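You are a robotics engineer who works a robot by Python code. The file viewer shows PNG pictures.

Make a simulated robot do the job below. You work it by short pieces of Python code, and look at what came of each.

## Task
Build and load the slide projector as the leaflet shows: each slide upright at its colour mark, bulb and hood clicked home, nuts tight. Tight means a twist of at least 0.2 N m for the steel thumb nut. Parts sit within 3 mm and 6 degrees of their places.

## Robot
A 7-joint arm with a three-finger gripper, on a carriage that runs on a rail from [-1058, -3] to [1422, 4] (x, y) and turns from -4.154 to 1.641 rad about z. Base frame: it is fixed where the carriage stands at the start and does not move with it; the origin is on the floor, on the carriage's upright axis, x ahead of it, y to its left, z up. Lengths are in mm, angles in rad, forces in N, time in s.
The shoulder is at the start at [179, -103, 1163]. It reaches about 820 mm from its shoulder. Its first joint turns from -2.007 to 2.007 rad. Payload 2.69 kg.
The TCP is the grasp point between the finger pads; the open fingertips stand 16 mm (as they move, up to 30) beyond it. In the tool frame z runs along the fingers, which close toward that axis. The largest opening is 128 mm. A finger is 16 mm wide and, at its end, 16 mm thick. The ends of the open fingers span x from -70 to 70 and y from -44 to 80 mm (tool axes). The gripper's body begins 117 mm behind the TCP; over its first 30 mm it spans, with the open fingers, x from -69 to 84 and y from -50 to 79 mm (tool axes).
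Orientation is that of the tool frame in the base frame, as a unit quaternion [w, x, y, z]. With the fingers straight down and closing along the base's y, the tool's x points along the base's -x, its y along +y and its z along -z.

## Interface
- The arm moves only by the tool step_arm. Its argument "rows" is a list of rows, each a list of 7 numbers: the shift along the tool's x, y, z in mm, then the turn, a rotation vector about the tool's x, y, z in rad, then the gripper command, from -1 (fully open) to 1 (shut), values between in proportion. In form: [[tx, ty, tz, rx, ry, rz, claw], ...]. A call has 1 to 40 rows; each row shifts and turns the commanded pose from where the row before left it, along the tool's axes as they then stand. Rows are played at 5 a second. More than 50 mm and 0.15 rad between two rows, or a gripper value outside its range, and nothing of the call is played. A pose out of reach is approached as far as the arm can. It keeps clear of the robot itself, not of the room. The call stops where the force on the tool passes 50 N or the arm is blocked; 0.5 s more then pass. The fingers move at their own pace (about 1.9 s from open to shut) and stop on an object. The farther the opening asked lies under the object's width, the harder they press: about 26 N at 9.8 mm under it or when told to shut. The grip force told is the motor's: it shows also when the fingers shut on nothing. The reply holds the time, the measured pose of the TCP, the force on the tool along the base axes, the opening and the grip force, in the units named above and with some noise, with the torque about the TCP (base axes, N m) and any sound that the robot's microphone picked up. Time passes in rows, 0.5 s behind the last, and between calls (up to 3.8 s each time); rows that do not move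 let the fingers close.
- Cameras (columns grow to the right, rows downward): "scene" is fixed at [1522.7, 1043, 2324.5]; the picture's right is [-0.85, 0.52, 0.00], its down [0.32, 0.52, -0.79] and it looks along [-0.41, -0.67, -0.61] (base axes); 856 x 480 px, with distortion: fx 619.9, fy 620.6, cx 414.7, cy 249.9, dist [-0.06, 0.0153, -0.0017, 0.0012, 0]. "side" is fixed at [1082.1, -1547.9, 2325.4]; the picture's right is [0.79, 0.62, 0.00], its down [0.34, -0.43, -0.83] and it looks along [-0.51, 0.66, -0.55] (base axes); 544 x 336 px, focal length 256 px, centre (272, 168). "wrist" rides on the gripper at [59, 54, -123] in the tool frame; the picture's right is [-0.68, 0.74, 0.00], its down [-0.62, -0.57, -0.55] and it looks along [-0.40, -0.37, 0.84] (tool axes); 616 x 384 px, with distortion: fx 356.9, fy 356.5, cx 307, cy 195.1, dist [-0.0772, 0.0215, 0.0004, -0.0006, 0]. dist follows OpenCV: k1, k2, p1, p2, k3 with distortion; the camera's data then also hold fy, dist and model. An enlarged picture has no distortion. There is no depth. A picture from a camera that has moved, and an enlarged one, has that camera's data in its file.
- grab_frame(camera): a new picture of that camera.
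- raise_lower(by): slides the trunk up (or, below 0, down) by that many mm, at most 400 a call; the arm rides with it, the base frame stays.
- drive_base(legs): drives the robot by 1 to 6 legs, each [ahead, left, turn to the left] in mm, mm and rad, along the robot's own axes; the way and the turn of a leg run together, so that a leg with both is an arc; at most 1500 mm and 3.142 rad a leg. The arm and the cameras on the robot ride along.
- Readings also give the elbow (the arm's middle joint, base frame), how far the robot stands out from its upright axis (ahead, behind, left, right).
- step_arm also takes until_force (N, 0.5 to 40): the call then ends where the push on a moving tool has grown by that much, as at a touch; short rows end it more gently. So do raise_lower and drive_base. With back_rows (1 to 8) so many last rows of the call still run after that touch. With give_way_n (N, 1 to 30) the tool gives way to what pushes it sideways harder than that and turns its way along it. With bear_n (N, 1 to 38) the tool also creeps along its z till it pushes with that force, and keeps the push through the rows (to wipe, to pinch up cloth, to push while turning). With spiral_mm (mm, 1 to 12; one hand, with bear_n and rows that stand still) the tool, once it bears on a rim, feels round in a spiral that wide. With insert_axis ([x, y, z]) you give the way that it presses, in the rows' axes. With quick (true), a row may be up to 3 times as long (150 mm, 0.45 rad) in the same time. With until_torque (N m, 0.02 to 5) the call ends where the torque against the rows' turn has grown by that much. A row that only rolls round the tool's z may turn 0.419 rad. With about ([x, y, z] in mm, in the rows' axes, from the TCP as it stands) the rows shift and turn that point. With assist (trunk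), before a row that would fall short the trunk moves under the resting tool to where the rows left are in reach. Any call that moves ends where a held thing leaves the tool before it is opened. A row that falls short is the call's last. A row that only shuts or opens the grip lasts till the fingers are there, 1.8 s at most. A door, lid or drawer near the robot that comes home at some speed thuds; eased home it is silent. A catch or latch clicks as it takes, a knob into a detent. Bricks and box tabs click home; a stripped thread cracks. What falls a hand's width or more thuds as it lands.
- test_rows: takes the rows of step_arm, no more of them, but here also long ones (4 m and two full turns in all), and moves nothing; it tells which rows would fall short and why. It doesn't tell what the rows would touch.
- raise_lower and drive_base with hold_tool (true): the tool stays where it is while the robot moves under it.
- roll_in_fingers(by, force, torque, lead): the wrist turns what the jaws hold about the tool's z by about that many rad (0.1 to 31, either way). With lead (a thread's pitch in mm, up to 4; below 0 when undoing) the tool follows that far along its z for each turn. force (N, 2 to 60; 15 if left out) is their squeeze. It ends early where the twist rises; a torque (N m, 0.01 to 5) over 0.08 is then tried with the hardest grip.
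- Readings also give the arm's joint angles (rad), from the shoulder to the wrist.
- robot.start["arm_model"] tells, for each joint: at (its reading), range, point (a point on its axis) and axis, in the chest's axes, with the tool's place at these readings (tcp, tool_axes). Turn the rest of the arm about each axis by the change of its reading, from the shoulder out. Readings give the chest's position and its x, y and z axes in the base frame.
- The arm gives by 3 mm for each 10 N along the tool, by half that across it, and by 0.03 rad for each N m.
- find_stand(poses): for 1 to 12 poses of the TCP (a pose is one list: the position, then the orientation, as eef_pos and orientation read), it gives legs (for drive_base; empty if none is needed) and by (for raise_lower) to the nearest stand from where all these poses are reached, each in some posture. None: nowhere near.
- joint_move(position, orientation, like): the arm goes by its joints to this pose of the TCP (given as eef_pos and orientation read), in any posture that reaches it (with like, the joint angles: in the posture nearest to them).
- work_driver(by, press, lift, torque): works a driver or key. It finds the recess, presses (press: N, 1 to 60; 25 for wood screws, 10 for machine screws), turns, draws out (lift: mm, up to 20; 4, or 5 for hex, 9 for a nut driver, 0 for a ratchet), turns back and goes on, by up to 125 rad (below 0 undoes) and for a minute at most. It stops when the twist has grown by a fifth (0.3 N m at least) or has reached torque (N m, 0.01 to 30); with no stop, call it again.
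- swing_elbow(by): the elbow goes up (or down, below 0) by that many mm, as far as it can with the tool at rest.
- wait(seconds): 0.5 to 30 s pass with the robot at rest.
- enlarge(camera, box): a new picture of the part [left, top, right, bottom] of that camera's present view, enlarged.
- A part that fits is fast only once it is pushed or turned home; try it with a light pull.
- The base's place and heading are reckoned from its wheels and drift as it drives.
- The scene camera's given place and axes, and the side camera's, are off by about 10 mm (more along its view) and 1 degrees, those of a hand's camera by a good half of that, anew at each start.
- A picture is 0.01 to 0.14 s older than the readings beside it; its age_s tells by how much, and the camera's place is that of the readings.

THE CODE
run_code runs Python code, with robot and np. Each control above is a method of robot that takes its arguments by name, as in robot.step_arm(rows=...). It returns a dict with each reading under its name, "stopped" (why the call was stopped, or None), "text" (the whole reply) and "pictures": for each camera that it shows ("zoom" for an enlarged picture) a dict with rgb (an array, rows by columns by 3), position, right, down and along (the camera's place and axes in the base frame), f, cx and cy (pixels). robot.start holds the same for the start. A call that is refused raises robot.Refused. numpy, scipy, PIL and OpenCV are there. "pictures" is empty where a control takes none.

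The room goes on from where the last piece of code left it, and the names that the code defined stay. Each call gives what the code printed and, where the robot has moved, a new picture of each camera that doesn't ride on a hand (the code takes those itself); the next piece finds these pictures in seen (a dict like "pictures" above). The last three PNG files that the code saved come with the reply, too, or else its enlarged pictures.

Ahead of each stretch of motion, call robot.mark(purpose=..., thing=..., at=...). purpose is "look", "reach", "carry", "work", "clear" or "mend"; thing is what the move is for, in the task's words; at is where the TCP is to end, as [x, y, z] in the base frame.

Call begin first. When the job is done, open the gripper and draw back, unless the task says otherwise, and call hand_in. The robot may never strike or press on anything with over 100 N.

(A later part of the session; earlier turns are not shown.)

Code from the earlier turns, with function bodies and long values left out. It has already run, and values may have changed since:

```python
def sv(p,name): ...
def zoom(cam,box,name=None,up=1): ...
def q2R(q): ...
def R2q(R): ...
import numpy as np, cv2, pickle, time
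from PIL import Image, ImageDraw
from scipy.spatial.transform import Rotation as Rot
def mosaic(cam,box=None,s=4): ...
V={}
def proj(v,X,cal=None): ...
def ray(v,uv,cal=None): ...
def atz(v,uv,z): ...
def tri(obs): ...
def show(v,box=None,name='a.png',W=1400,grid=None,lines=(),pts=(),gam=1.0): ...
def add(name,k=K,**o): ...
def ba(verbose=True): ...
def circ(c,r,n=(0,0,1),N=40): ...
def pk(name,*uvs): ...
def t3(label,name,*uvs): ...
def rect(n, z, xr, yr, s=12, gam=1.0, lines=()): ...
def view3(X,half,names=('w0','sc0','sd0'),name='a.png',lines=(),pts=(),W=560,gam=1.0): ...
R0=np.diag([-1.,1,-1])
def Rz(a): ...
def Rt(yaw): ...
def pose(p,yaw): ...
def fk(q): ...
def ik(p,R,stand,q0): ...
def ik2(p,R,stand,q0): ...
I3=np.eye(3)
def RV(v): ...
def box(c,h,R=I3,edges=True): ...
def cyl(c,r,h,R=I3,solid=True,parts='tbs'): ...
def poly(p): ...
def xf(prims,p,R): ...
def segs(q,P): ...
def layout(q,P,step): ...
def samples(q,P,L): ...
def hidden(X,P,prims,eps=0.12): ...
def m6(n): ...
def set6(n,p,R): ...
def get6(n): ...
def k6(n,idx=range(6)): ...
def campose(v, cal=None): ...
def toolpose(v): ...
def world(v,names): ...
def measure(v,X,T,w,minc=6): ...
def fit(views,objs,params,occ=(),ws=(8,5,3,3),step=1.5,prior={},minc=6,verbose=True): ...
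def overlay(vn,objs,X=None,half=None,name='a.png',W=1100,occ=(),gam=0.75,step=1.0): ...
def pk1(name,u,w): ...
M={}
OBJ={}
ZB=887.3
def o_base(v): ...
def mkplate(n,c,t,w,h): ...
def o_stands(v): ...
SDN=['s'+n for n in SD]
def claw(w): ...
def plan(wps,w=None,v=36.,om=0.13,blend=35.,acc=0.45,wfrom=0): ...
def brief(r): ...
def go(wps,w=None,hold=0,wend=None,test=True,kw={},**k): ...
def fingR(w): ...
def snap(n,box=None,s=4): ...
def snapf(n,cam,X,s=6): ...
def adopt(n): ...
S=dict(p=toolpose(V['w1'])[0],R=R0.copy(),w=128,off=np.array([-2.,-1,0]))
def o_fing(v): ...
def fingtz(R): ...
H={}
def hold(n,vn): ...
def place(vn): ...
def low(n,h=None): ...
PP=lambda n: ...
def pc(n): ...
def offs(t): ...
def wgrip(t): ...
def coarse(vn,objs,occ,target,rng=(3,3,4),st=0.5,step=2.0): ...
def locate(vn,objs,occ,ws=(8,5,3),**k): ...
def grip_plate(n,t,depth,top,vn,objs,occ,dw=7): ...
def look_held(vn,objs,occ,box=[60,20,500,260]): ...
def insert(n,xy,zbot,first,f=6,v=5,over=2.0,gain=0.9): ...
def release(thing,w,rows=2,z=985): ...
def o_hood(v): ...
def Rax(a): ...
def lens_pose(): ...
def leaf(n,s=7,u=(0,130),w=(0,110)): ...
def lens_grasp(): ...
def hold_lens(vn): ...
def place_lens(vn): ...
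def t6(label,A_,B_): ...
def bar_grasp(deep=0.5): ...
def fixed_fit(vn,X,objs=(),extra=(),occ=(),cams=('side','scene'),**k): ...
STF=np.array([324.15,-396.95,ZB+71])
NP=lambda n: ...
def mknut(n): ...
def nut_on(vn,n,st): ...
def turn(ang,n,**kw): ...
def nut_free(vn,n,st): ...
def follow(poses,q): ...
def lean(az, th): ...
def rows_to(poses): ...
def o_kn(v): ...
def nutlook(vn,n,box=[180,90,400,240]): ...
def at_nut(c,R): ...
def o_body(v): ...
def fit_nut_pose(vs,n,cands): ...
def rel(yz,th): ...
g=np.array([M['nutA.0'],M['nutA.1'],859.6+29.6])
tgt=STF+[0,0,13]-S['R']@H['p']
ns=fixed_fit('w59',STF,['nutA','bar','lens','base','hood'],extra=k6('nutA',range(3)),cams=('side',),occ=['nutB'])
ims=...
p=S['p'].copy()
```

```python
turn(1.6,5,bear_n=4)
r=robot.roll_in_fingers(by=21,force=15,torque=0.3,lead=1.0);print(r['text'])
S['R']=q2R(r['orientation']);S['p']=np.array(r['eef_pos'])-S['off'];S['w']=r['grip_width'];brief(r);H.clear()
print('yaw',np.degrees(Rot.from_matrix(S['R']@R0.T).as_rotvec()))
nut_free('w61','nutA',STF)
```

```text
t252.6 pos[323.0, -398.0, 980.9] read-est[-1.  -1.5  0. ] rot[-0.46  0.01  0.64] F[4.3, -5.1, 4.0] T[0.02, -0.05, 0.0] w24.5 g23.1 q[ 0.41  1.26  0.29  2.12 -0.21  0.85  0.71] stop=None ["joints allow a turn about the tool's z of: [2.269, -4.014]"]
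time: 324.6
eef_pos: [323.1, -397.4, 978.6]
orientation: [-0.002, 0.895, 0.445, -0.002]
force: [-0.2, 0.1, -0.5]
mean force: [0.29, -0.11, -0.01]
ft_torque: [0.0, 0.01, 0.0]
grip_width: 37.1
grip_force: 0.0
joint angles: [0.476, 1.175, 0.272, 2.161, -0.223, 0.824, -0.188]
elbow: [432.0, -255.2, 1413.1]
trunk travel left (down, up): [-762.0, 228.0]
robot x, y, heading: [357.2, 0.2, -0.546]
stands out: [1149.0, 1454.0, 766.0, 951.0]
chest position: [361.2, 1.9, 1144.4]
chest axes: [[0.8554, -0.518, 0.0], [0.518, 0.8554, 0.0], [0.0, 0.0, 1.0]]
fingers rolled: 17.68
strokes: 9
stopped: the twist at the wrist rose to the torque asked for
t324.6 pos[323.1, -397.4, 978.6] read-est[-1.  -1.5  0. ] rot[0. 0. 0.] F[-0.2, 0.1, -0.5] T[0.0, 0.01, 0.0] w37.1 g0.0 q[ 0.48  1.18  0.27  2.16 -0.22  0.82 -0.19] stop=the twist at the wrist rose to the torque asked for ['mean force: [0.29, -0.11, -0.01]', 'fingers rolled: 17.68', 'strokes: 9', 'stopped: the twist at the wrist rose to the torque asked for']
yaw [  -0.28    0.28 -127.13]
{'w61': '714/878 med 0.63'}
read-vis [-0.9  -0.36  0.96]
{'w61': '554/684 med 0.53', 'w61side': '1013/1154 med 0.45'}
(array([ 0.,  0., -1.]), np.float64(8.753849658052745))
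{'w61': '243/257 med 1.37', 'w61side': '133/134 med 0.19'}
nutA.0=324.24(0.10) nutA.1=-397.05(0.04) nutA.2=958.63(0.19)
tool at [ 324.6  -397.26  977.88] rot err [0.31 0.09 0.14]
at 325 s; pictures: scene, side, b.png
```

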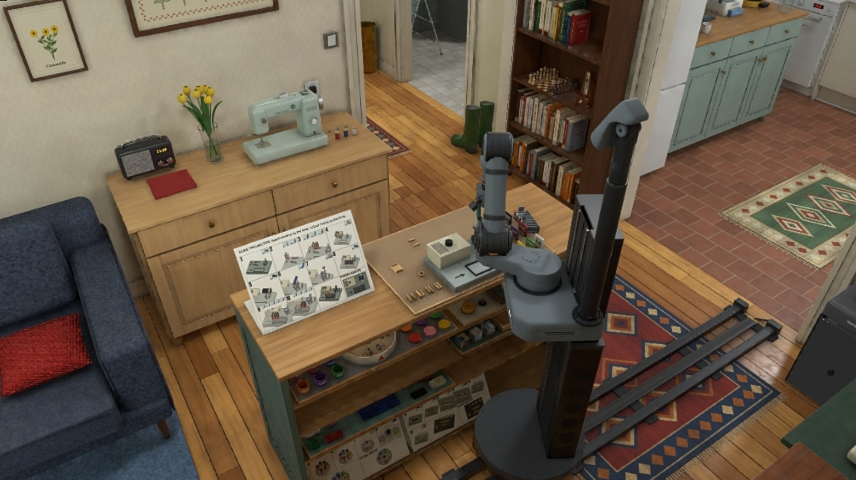

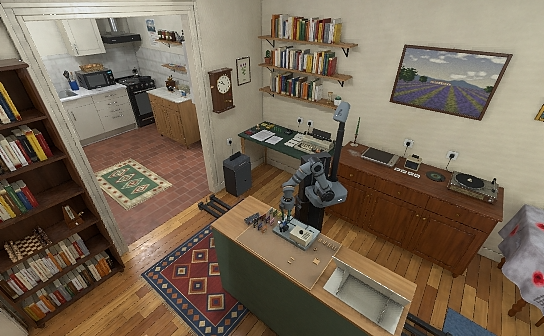

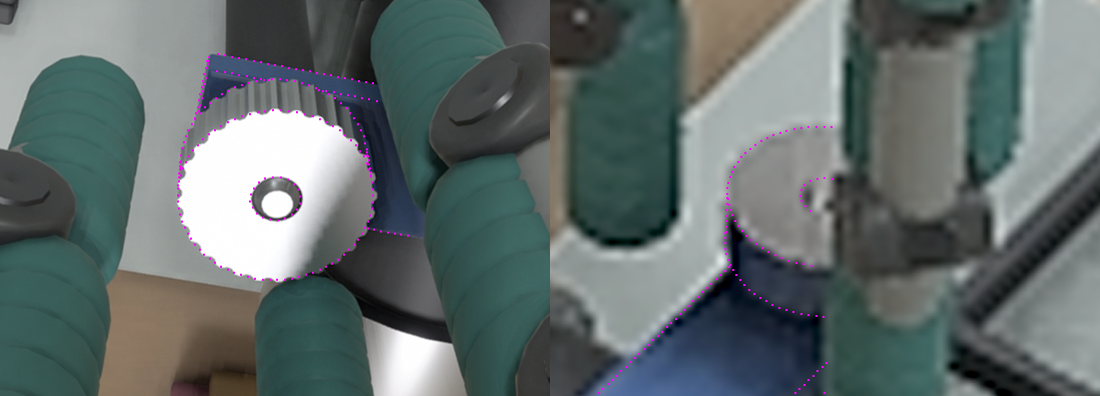

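```python
M.update(ml=133.4,mw=57.,mh=24.,mwt=2.6,mft=3.,mp=12.4,mx0=0.,mdt=6.5,mdh=22.,tabx=63.,tabt=5.,tabw=26.,tabh=43.)
ex=np.array([-0.313,-0.949,-0.043]);ex/=np.linalg.norm(ex);ey=np.array([52.3,-16.3,6.75]);ey-=ex*(ex@ey);ey/=np.linalg.norm(ey);Qm=np.c_[ex,ey,np.cross(ex,ey)]
top=(np.array([54.12,-404.26,878.66])+[64.77,-547.09,879.68])/2+[-1.8,0,0]
set6('mag',top-Qm[:,2]*24,Qm)
def o_mag(v,div=True):
    l,w,h,t=M['ml']/2,M['mw']/2,M['mh'],M['mwt']
    L=[box([0,0,M['mft']/2],[l,w-t,M['mft']/2])]+[box([0,s*(w-t/2),h/2],[l,t/2,h/2]) for s in(-1,1)]
    L+=[box([M['mx0']+(i-4.5)*M['mp'],0,M['mdh']/2],[M['mdt']/2,w-t,M['mdh']/2],edges=div) for i in range(10)]
    L.append(box([M['tabx'],0,M['tabh']/2],[M['tabt']/2,M['tabw']/2,M['tabh']/2]))
    return xf(L,*get6('mag'))
OBJ['mag']=o_mag;OBJ['mag0']=lambda v:o_mag(v,False)
snapf('sd_13','side',[90,-470,880]);V['sc1']['name']='sc1'
fit(['sc1','sd_13'],['mag0'],k6('mag')+['ml','mw','mh','tabx','tabw','tabh'],occ=SDN+['stands'],ws=(10,6,4))
ims=[np.array(overlay(n,['mag'],X=[60,-475,870],half=90,W=750,name=None,step=2,occ=SDN).resize((750,540))) for n in ['sc1','sd_13']]
Image.fromarray(np.hstack(ims)).save('b.png')
for yaw in(-30,-150,-210):
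    seq=[([324,-397,1010],S['R']),([209,-423,990],Rt(-120)),([122,-519,926],Rt(yaw)),([209,-328,990],Rt(yaw)),([434,-321,1000],Rt(yaw)),([434,-321,965],Rt(yaw)),([335,-321,965],Rt(yaw)),([122,-328,926],Rt(yaw))]
    print(yaw,robot.test_rows(rows=rows_to(seq))['text'])
for yaw in(0,-60,-120):
    seq=[([324,-397,1010],S['R']),([50,-472,900],Rt(yaw-108)),([384,-333,1010],Rt(yaw)),([384,-333,925],Rt(yaw))]
    print('mag',yaw,robot.test_rows(rows=rows_to(seq))['text'])
```

```text
{'sc1': '533/571 med 0.19', 'sd_13': '633/675 med 0.51'}
mag.0=60.39(0.32) mag.1=-474.99(0.31) mag.2=853.94(0.36) mag.3=6.30(0.40) mag.4=-4.77(0.46) mag.5=-108.42(0.21) ml=133.84(0.70) mw=57.38(0.36) mh=25.74(0.30) tabx=63.29(0.43) tabw=21.46(0.77) tabh=43.27(0.57)
-30 every row is in reach
-150 every row is in reach
-210 every row is in reach
mag 0 every row is in reach
mag -60 every row is in reach
mag -120 every row is in reach
at 325 s; pictures: scene, side, b.png
```

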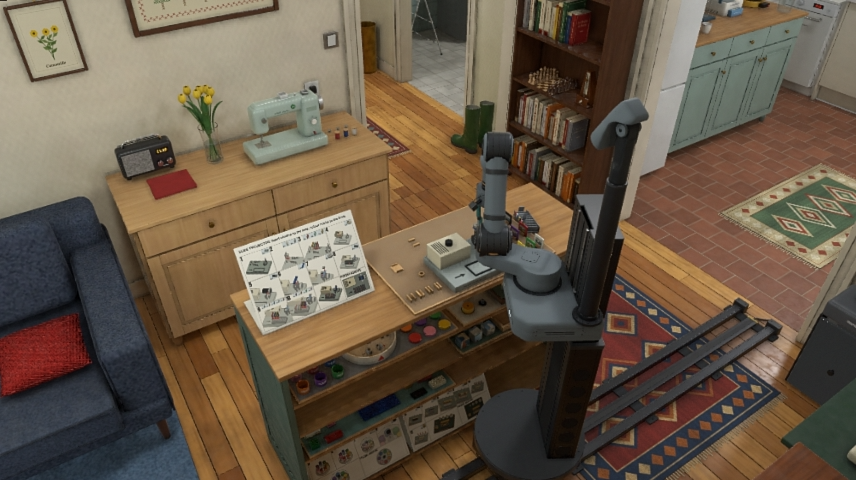

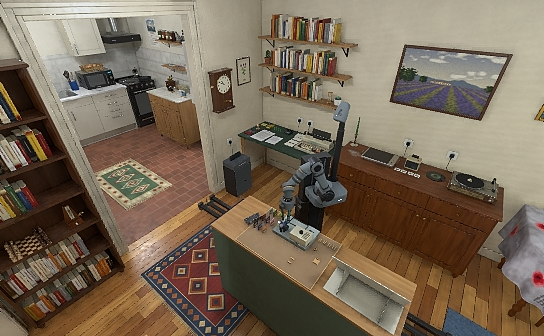

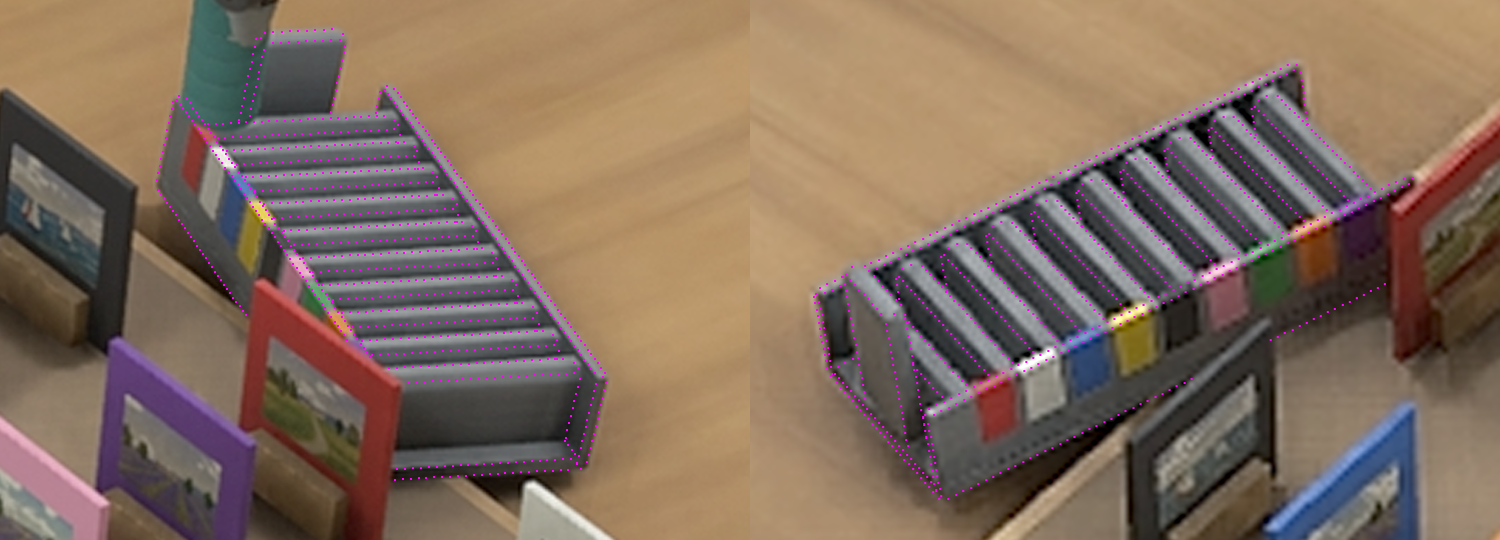

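```python
def mag_grasp():
    q,Q=get6('mag');R=Q@R0;Rr=(M['mw']+16)/1.5
    return q-Q[:,1]*Rr/4+Q[:,2]*(10+fingtz(Rr)),R
g,Rg=mag_grasp();print(g)
robot.mark(purpose='clear',thing='thumb nut',at=[324,-397,1005])
p=S['p'].copy()
robot.mark(purpose='reach',thing='slide magazine',at=list(g))
go([([p[0],p[1],1008],None),([g[0]-4,g[1],985],Rg),(g-Rg[:,2]*32,None)],w=96,wfrom=25,v=[22,38,24],blend=[14,40])
snap('w62',[0,0,616,330])
locate('w62',['mag0','sblack','sred','sblue','spurple'],['fing','stands','mag'])
overlay('w62',['mag','sblack','sred','sblue','spurple'],W=1300,occ=['fing','stands'],step=2)
```

```text
[  44.48 -470.99  889.57]
t327.6 pos[39.6, -470.5, 920.3] read-est[-1.11  0.4  -1.05] rot[ 0.12 -0.04 -0.01] F[-0.1, 0.4, 0.1] T[0.01, 0.05, -0.03] w95.6 g0.1 q[ 1.26  0.68  0.92  1.2  -0.29  1.32 -0.99] stop=None ["joints allow a turn about the tool's z of: [4.189, -2.094]"]
{'w62': '721/843 med 0.86'}
w62.0=0.12(0.06) w62.1=1.31(0.10) w62.2=-1.22(0.11) w62.3=-0.02(0.10) w62.4=0.10(0.06) w62.5=-0.39(0.02)
read-vis [-1.23 -0.91  0.17]
at 328 s; pictures: scene, side, a.png
```

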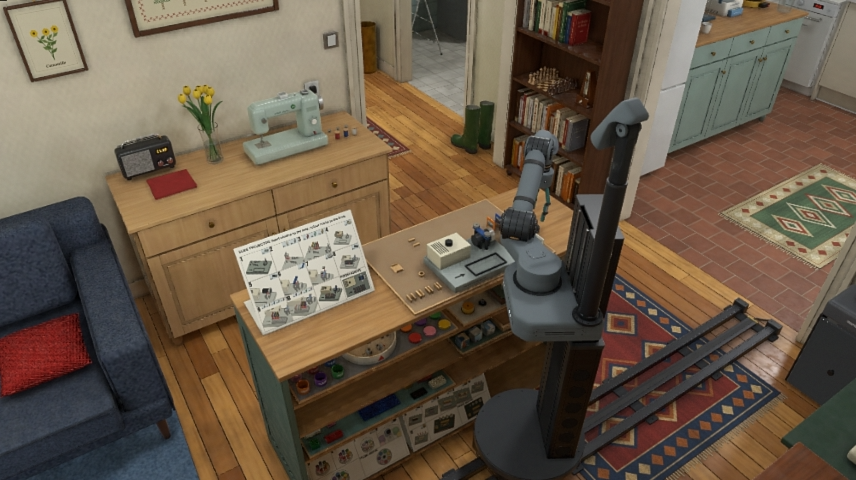

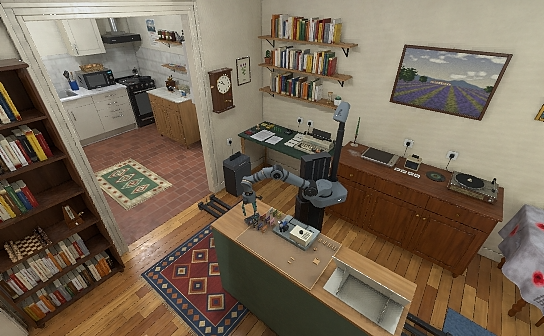

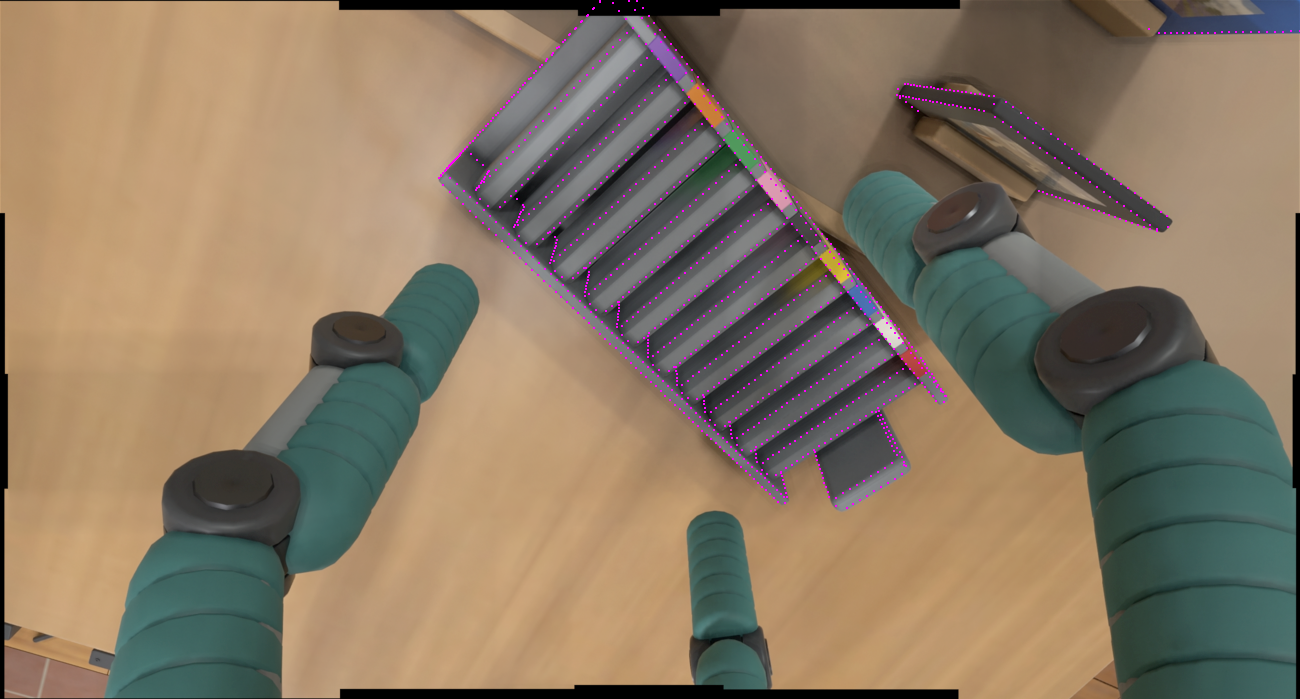

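```python
fit(['w62','sc1','sd_13'],['mag0','sblack','sblue'],k6('mag')+k6('w62')+['ml','mw','mh','mwt','tabx','tabw','tabh','tabt'],occ=['fing','stands','mag']+SDN,ws=(6,4,3),prior={'w62.3':.003,'w62.4':.003,'w62.5':.003})
def rectm(vn,z,xr=(-70,70),yr=(-32,32),s=10,gam=0.7):
    q,Q=get6('mag');xs=xr[1]-(np.arange(int((xr[1]-xr[0])*s))+.5)/s;ys=yr[0]+(np.arange(int((yr[1]-yr[0])*s))+.5)/s
    G=np.stack(list(np.meshgrid(xs,ys))+[np.full((len(ys),len(xs)),float(z))],-1)@Q.T+q;uv=(proj(V[vn],G)-0.5).astype(np.float32)
    return (255*(cv2.remap(V[vn]['img'],uv[...,0],uv[...,1],cv2.INTER_CUBIC)/255.)**gam).astype(np.uint8)
adopt('w62');g,Rg=mag_grasp();wc=2*((M['mw']+16)/1.5-8);print(g,wc)
go([(g-Rg[:,2]*16,Rg),(g,Rg)],v=16,blend=6,hold=4,wend=wc-10,test=False)
snap('w63',[0,0,616,330])
locate('w63',['mag0','sblack','sblue'],['fing','stands','mag'])
MP={'mag.0':1,'mag.1':1,'mag.2':1,'mag.3':.02,'mag.4':.02,'mag.5':.02}
fit(['w63'],['mag0'],k6('mag'),occ=['fing','mag'],ws=(8,5,3),prior=MP)
adopt('w63');hold('mag','w63');print(np.degrees(Rot.from_matrix(R0@H['R']).as_rotvec()))
Image.fromarray(rectm('w62',M['mh'])).save('a.png')
overlay('w63',['mag0','fing','sblack'],W=800,step=2,name='b.png')
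```

```text
{'w62': '767/841 med 0.33', 'sc1': '756/880 med 0.23', 'sd_13': '958/1002 med 0.47'}
mag.0=60.21(0.12) mag.1=-474.64(0.14) mag.2=854.11(0.21) mag.3=5.98(0.15) mag.4=-4.36(0.17) mag.5=-108.36(0.05) w62.0=-0.04(0.08) w62.1=1.70(0.17) w62.2=-1.24(0.23) w62.3=-0.13(0.12) w62.4=0.05(0.09) w62.5=-0.31(0.04) ml=133.77(0.30) mw=57.64(0.13) mh=25.54(0.28) mwt=3.01(0.04) tabx=63.41(0.32) tabw=21.76(0.30) tabh=43.18(0.42) tabt=5.84(0.20)
tool at [  40.67 -469.21  920.11] rot err [-0.13  0.05 -0.31]
[  44.52 -470.72  889.81] 82.19023387169038
t330.1 pos[44.1, -473.3, 890.6] read-est[-0.42 -2.58  0.79] rot[ 0.31 -0.1  -0.07] F[1.1, 0.0, 0.2] T[-0.01, -0.01, -0.01] w81.6 g22.9 q[ 1.23  0.7   0.98  1.21 -0.26  1.23 -0.96] stop=None ['mean force: [-0.15, -0.41, 0.92]', "joints allow a turn about the tool's z of: [4.189, -2.094]"]
{'w63': '557/630 med 0.73'}
w63.0=-0.38(0.02) w63.1=-1.16(0.05) w63.2=-0.46(0.07) w63.3=0.25(0.08) w63.4=-0.24(0.07) w63.5=-0.22(0.02)
read-vis [-0.04 -1.42  1.26]
{'w63': '420/468 med 0.29'}
mag.0=60.09(0.04) mag.1=-474.67(0.03) mag.2=853.82(0.08) mag.3=6.46(0.12) mag.4=-4.29(0.12) mag.5=-108.61(0.03)
tool at [  44.14 -471.88  889.34] rot err [ 0.25 -0.24 -0.22]
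held at [ 1.03 12.08 37.11]
[ 0.03  0.07 -0.02]
at 330 s; pictures: scene, side, a.png, b.png
```

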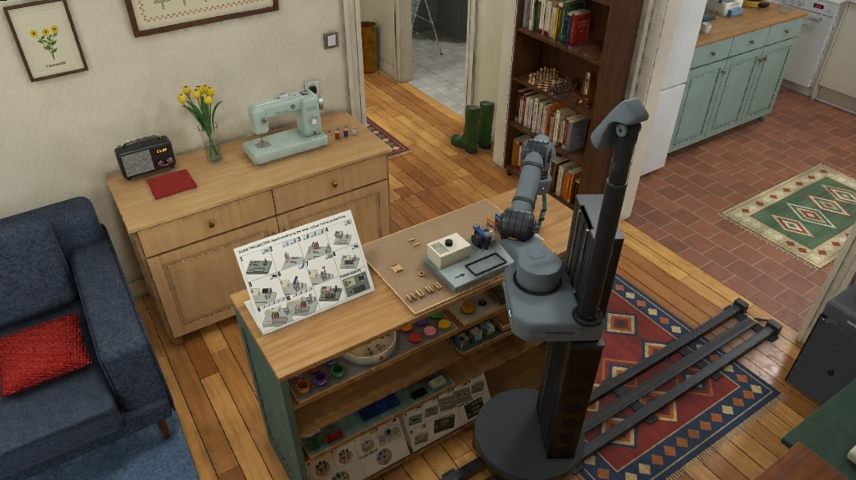

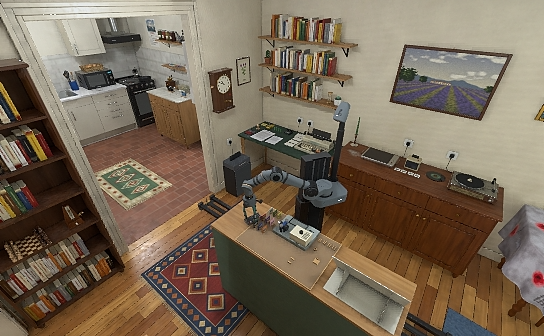

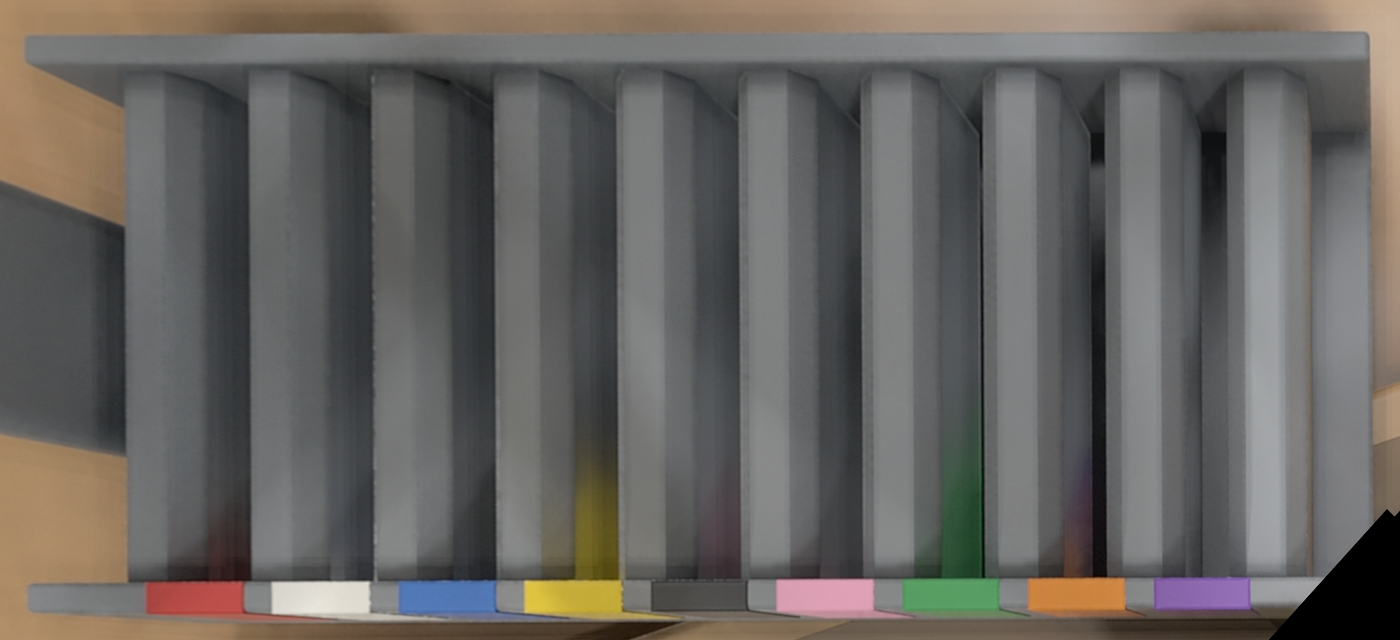

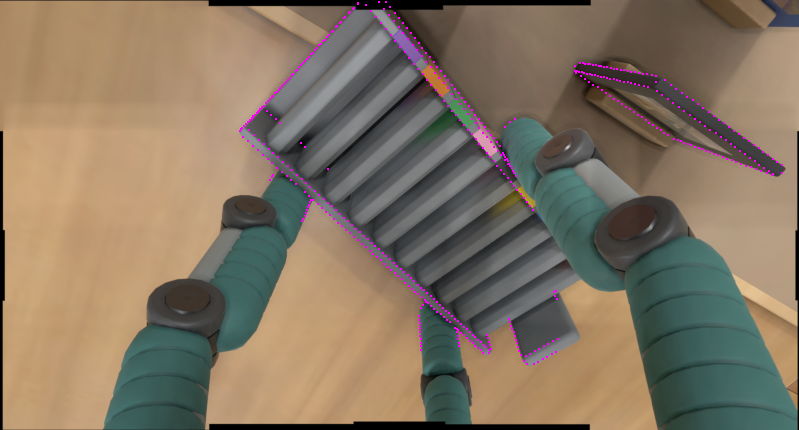

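```python
M.update(mp=12.6,mx0=0.1,mdt=8.4,mdh=20.)
FC=np.array([M['frx'],M['fry'],ZB]);print(FC)
tgt=FC-R0@H['p']
robot.mark(purpose='carry',thing='slide magazine',at=list(tgt))
p=S['p'].copy()
go([(p-Rg[:,2]*75,Rg),([230,-375,1010],Rt(-35)),([tgt[0],tgt[1],1008],R0),(tgt+[0,0,12],None)],v=[24,32,30,20],blend=[20,50,35],acc=0.35)
snap('w64',[0,0,616,330])
locate('w64',['base','lens','hood','bar','nutA'],['fing','mag'])
fit(['w64'],['mag0'],k6('mag'),occ=['fing','mag'],ws=(8,5,3),prior=MP)
overlay('w64',['mag0','base','hood','lens'],W=1200,step=2,occ=['fing','mag','bar'])
```

```text
[ 384.15 -320.91  887.3 ]
t335.2 pos[384.8, -335.0, 938.2] read-est[-0.38 -2.01  1.79] rot[0.   0.23 0.23] F[0.0, -0.8, -1.6] T[-0.01, -0.02, -0.01] w81.6 g22.6 q[ 0.3   1.33  0.23  2.48 -0.13  0.49 -2.3 ] stop=None ["joints allow a turn about the tool's z of: [5.236, -0.698]"]
{'w64': '892/1145 med 1.00'}
w64.0=1.78(0.04) w64.1=-1.36(0.04) w64.2=0.62(0.06) w64.3=0.00(0.04) w64.4=-0.10(0.03) w64.5=0.19(0.02)
read-vis [-2.16 -0.64  1.18]
{'w64': '427/466 med 0.39'}
mag.0=385.88(0.02) mag.1=-322.26(0.04) mag.2=900.05(0.07) mag.3=0.02(0.09) mag.4=0.04(0.11) mag.5=0.13(0.04)
at 335 s; pictures: scene, side, a.png
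```

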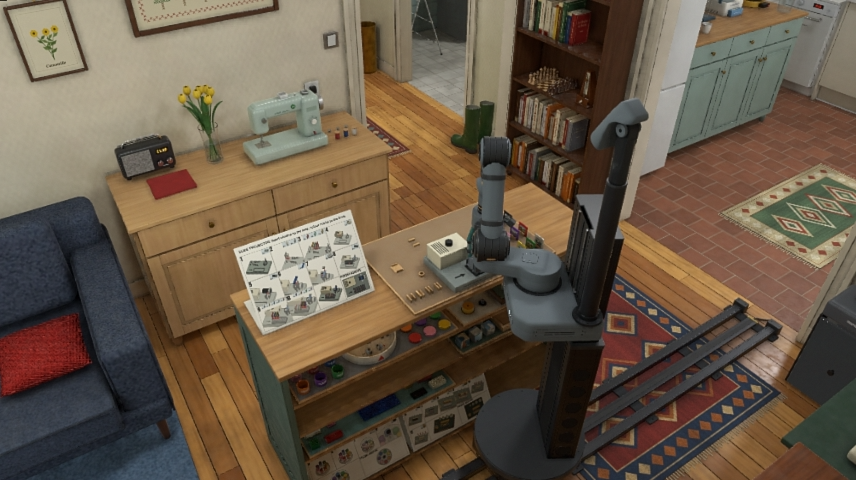

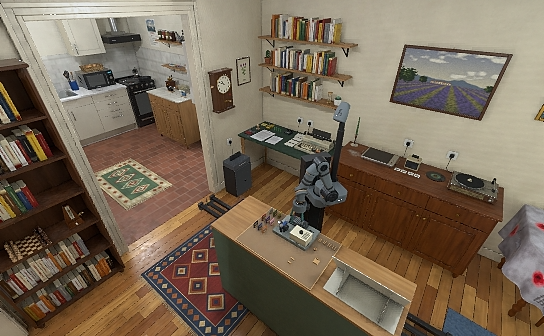

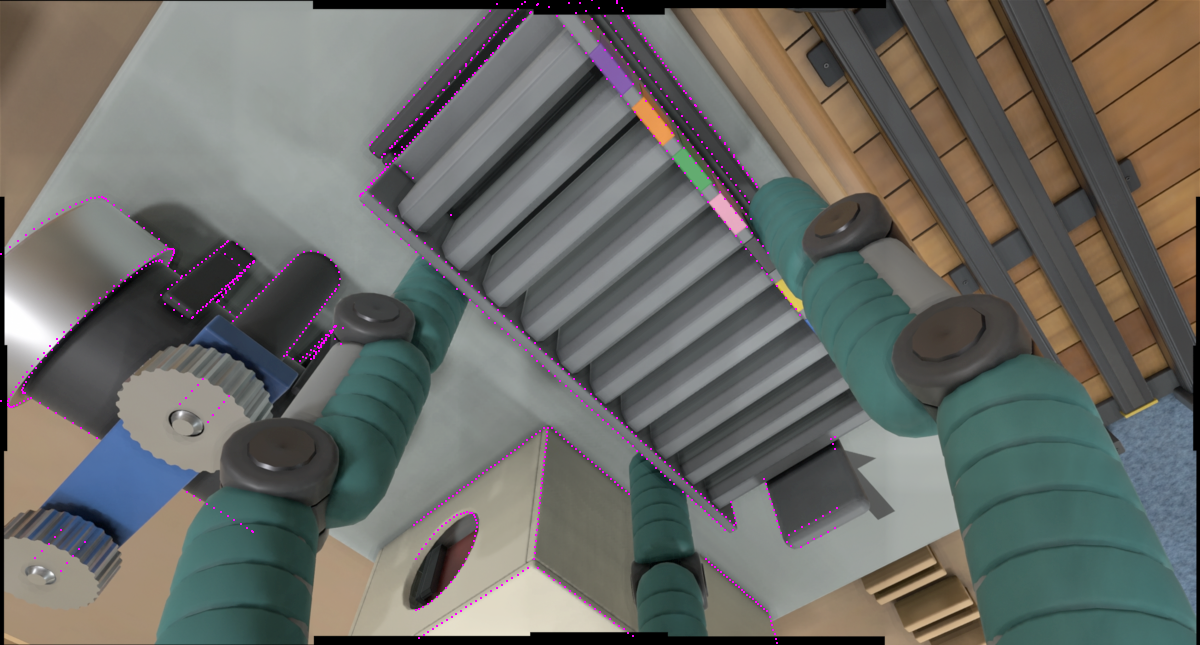

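```python
adopt('w64');hold('mag','w64');d=FC-get6('mag')[0];p=S['p'].copy()
go([(p+[d[0],d[1],-2.5],-0.1),(p+d+[0,0,-3],None)],v=[3,3],blend=0.7,test=False,kw=dict(until_force=5))
snap('w65',[0,0,616,330])
locate('w65',['base','lens','hood','bar','nutA'],['fing','mag'])
fit(['w65'],['mag0'],k6('mag'),occ=['fing','mag','base'],ws=(8,5,3),prior=MP)
overlay('w65',['mag0','base'],X=[345,-321,900],half=55,W=700,step=2,occ=['fing','mag','bar'])
```

```text
tool at [ 386.96 -334.36  937.02] rot err [ 0.   -0.1   0.19]
held at [ 1.1  12.1  36.97]
t336.8 pos[382.7, -332.3, 933.6] read-est[-1.  -1.5  0. ] rot[0.   0.23 0.21] F[0.8, -0.2, -1.1] T[-0.04, 0.04, -0.02] w81.6 g22.7 q[ 0.18  1.48  0.29  2.41 -0.13  0.5  -2.33] stop=stopped in row 6: the force on the tool changed by as much as was asked; the commanded pose now lies on the row's line, as far along as the tool got ["joints allow a turn about the tool's z of: [5.236, -0.698]", "stopped in row 6: the force on the tool changed by as much as was asked; the commanded pose now lies on the row's line, as far along as the tool got"]
{'w65': '739/985 med 0.91'}
w65.0=0.37(0.04) w65.1=-1.11(0.04) w65.2=-1.68(0.07) w65.3=0.10(0.05) w65.4=0.04(0.03) w65.5=0.27(0.02)
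read-vis [-1.37 -0.39  1.68]
{'w65': '422/466 med 0.44'}
mag.0=382.91(0.02) mag.1=-319.79(0.04) mag.2=894.94(0.07) mag.3=0.03(0.09) mag.4=0.17(0.11) mag.5=0.10(0.04)
at 337 s; pictures: scene, side, a.png
```

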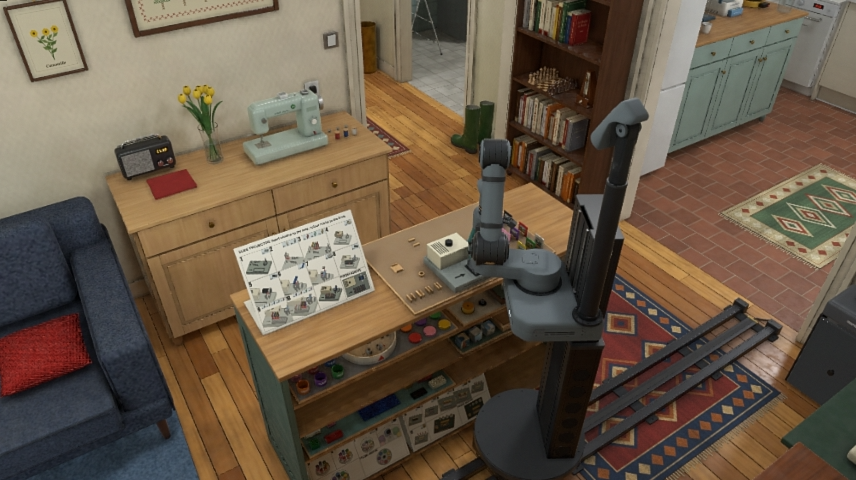

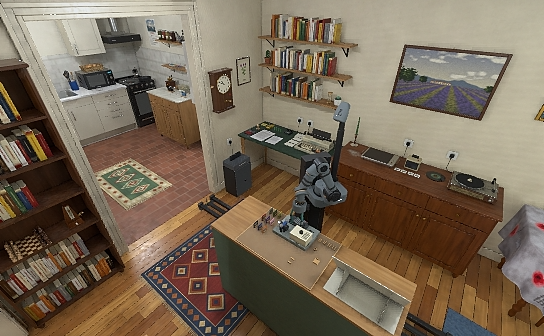

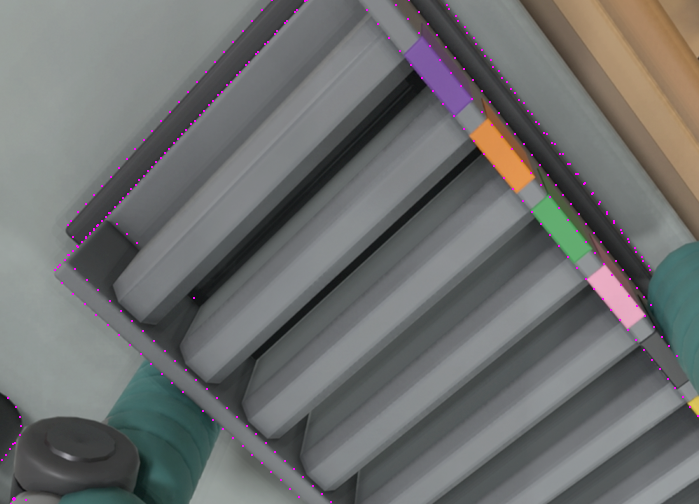

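```python
adopt('w65');hold('mag','w65')
print(S['last']['force'],S['last']['eef_pos'])
p=S['p'].copy()
robot.mark(purpose='carry',thing='magazine',at=[float(p[0]+1.1),float(p[1]-1.0),float(p[2]-8)])
r=go([(p+[1.1,-1.0,0.3],None),(p+[1.1,-1.0,-10],None)],v=[0.7,4],blend=0.3,test=False,kw=dict(until_force=5))
print('dz',r['eef_pos'][2]-S['off'][2]-p[2])
```

```text
tool at [ 384.07 -331.91  931.92] rot err [0.1  0.04 0.27]
held at [ 1.1  12.06 37.  ]
[0.8, -0.2, -1.1] [382.7, -332.3, 933.6]
t338.8 pos[384.3, -334.6, 925.5] read-est[-1.  -1.5  0. ] rot[0.11 0.23 0.21] F[1.9, -0.5, 0.1] T[0.01, 0.01, -0.01] w81.6 g22.7 q[ 0.14  1.52  0.34  2.39 -0.13  0.48 -2.32] stop=stopped in row 7: the force on the tool changed by as much as was asked; the commanded pose now lies on the row's line, as far along as the tool got ["joints allow a turn about the tool's z of: [5.236, -0.698]", "stopped in row 7: the force on the tool changed by as much as was asked; the commanded pose now lies on the row's line, as far along as the tool got"]
dz -6.423051689757131
at 339 s; pictures: scene, side
```

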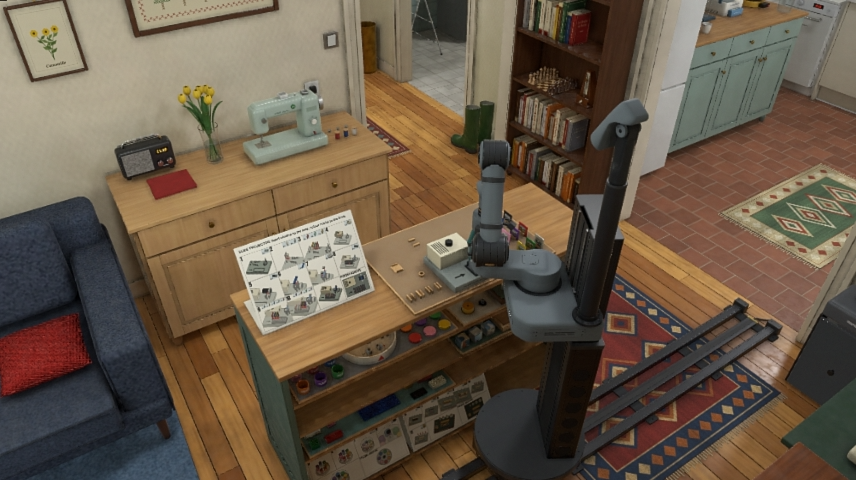

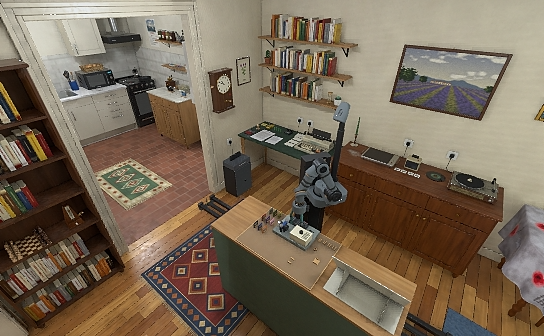

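```python
snap('w66',[0,0,616,384],s=3)
locate('w66',['base','hood'],['fing','mag','lens','bar'],verbose='short')
fit(['w66'],['mag0'],k6('mag'),occ=['fing','hood','base'],ws=(8,5,3,3),prior={'mag.0':1,'mag.1':1,'mag.2':1,'mag.3':.01,'mag.4':.01,'mag.5':.02})
overlay('w66',['mag','base','hood'],occ=['fing'],name='a.png')
```

```text
{'w66': '647/717 med 0.97'}
read-vis [ 0.01 -0.97  1.49]
{'w66': '374/400 med 0.44'}
mag.0=383.40(0.04) mag.1=-321.71(0.15) mag.2=886.97(0.17) mag.3=-0.29(0.29) mag.4=-0.02(0.16) mag.5=0.08(0.06)
at 339 s; pictures: a.png
```

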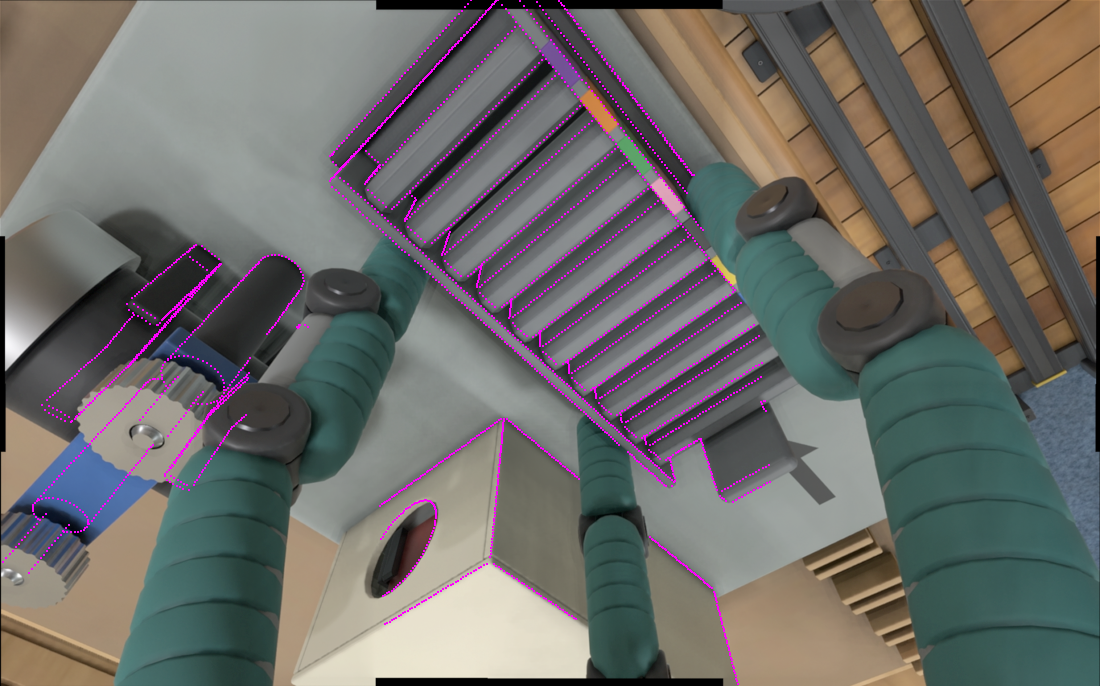

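```python
adopt('w66')
print(SDN);print({k:round(v,3) for k,v in M.items() if k.startswith('sred')});print([k for k in OBJ])
release('magazine',94,rows=2,z=985)
p=S['p'].copy()
n='sred';top=M[n+'.2']+M[n+'_h']/2;print('top',top)
hv=np.array([M[n+'.0']+offs(3),M[n+'.1'],top+5+fingtz(21.5)])
robot.mark(purpose='reach',thing='red slide',at=[float(a) for a in hv-[0,0,14]])
r=go([(p+[0,0,68],0),([230,-370,1000],None),(hv+[0,0,45],-30),(hv,-30)],w=27,wfrom=50,v=[22,36,36,20],blend=[25,50,30],hold=1)
snap('w67',[0,0,616,384],s=3)
locate('w67',['stands']+SDN,['fing'],verbose='short')
overlay('w67',['stands']+SDN,occ=['fing'],name='a.png')
```

```text
tool at [ 384.29 -333.63  924.01] rot err [-0.17 -0.21  0.27]
['sorange', 'sblue', 'sblack', 'spink', 'spurple', 'sred', 'syellow', 'sgreen', 'swhite']
{'sred.0': 122.518, 'sred.1': -423.616, 'sred.2': 881.532, 'sred.3': 0.0, 'sred.4': 0.0, 'sred.5': 0.0, 'sred_t': 3, 'sred_w': 50, 'sred_h': 50}
['base', 'fing', 'pgreen', 'pgrey', 'pred', 'pyellow', 'sorange', 'sblue', 'sblack', 'spink', 'spurple', 'sred', 'syellow', 'sgreen', 'swhite', 'stands', 'bulb', 'ring', 'nutA', 'nutB', 'hood', 'lens', 'bar', 'studs', 'nutU', 'slab', 'kn', 'nutV', 'body', 'mag', 'mag0']
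t339.5 pos[383.1, -335.1, 925.3] read-est[-1.19 -1.47  1.29] rot[0.11 0.23 0.21] F[0.2, 0.7, 0.2] T[-0.02, 0.02, -0.02] w94.1 g0.1 q[ 0.14  1.51  0.34  2.38 -0.13  0.49 -2.32] stop=None ['mean force: [-0.25, 0.0, 0.12]', "joints allow a turn about the tool's z of: [5.236, -0.698]"]
top 906.532198225278
t342.9 pos[125.0, -424.1, 939.2] read-est[-0.68 -0.48 -1.95] rot[ 0.    0.   -0.02] F[-0.8, 0.2, -0.5] T[0.01, -0.02, -0.02] w27.3 g0.0 q[ 0.75  1.21  0.68  1.59 -0.27  1.01 -2.25] stop=None ["joints allow a turn about the tool's z of: [5.411, -0.873]"]
{'w67': '581/674 med 0.66'}
read-vis [-0.19 -2.15 -0.28]
at 343 s; pictures: scene, side, a.png
```

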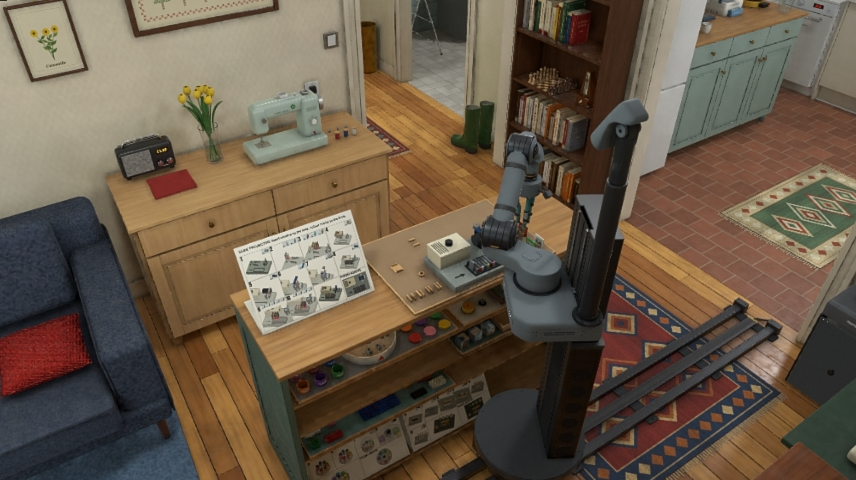

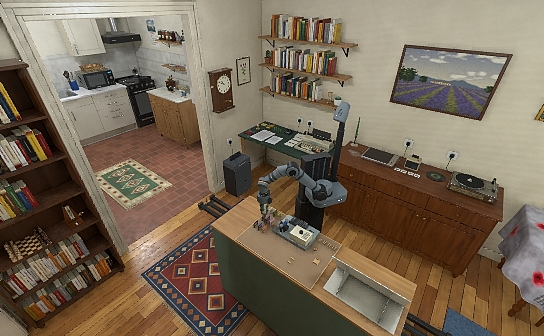

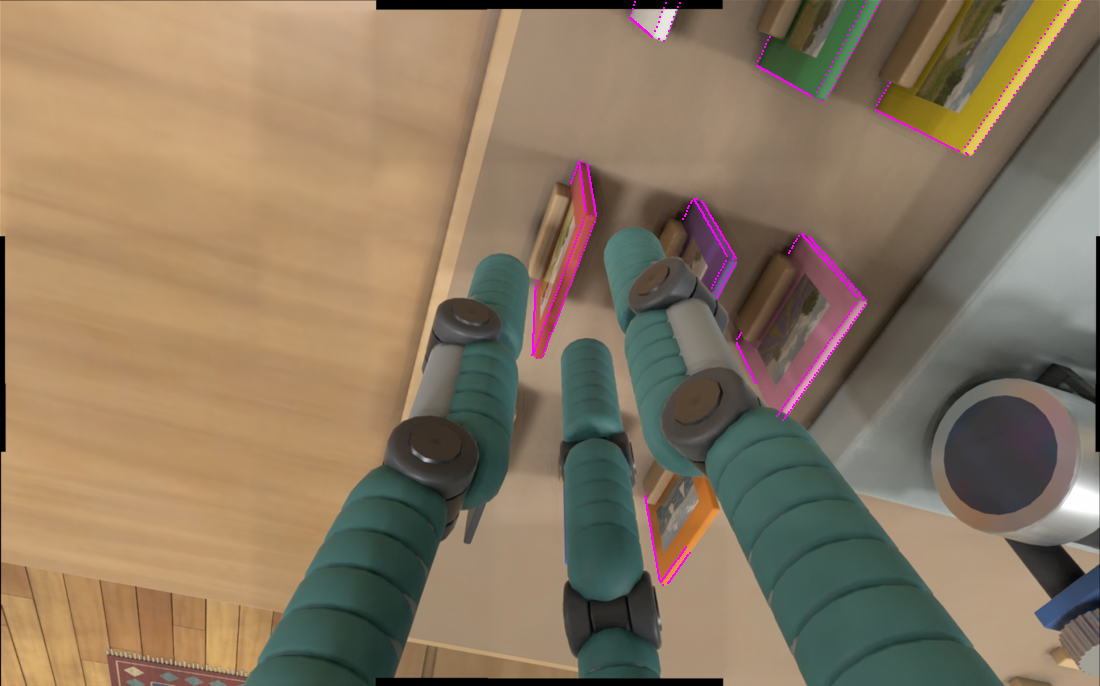

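```python
adopt('w67')
LEFT=list(SDN)
grip_plate('sred',3,9.5,top,'w68',['stands']+LEFT,['fing'],dw=7)
overlay('w68',['stands']+SDN,X=get6('sred')[0]+[0,0,10],half=55,occ=['fing'],name='a.png')
p_,R_=toolpose(V['w68']);print('tip depth',get6('sred')[0][2]+25-(p_[2]-M['w68_tz']))
```

```text
tool at [ 125.19 -421.95  939.48] rot err [-0.28 -0.01 -0.08]
t345.2 pos[126.7, -425.8, 926.8] read-est[ 1.02 -2.18  1.89] rot[0.03 0.11 0.09] F[-0.1, 0.2, 0.0] T[-0.02, 0.01, 0.0] w7.9 g26.3 q[ 0.74  1.22  0.72  1.59 -0.26  0.97 -2.24] stop=None ['mean force: [0.12, -0.23, -0.01]', "joints allow a turn about the tool's z of: [5.411, -0.873]"]
{'w68': '182/280 med 0.32'}
read-vis [ 1.93 -2.91 -0.26]
{'w68': '103/122 med 0.87'}
sred.0=122.45(0.11) sred.1=-423.32(0.20) sred.2=881.51(0.20) sred.3=-0.11(0.24) sred.4=-0.35(0.16) sred.5=0.34(0.36)
tool at [ 124.77 -422.89  927.06] rot err [-0.31  0.   -0.21]
held at [ 1.91 -1.32 45.56]
tip depth 7.455198013159588
at 345 s; pictures: scene, side, a.png
```

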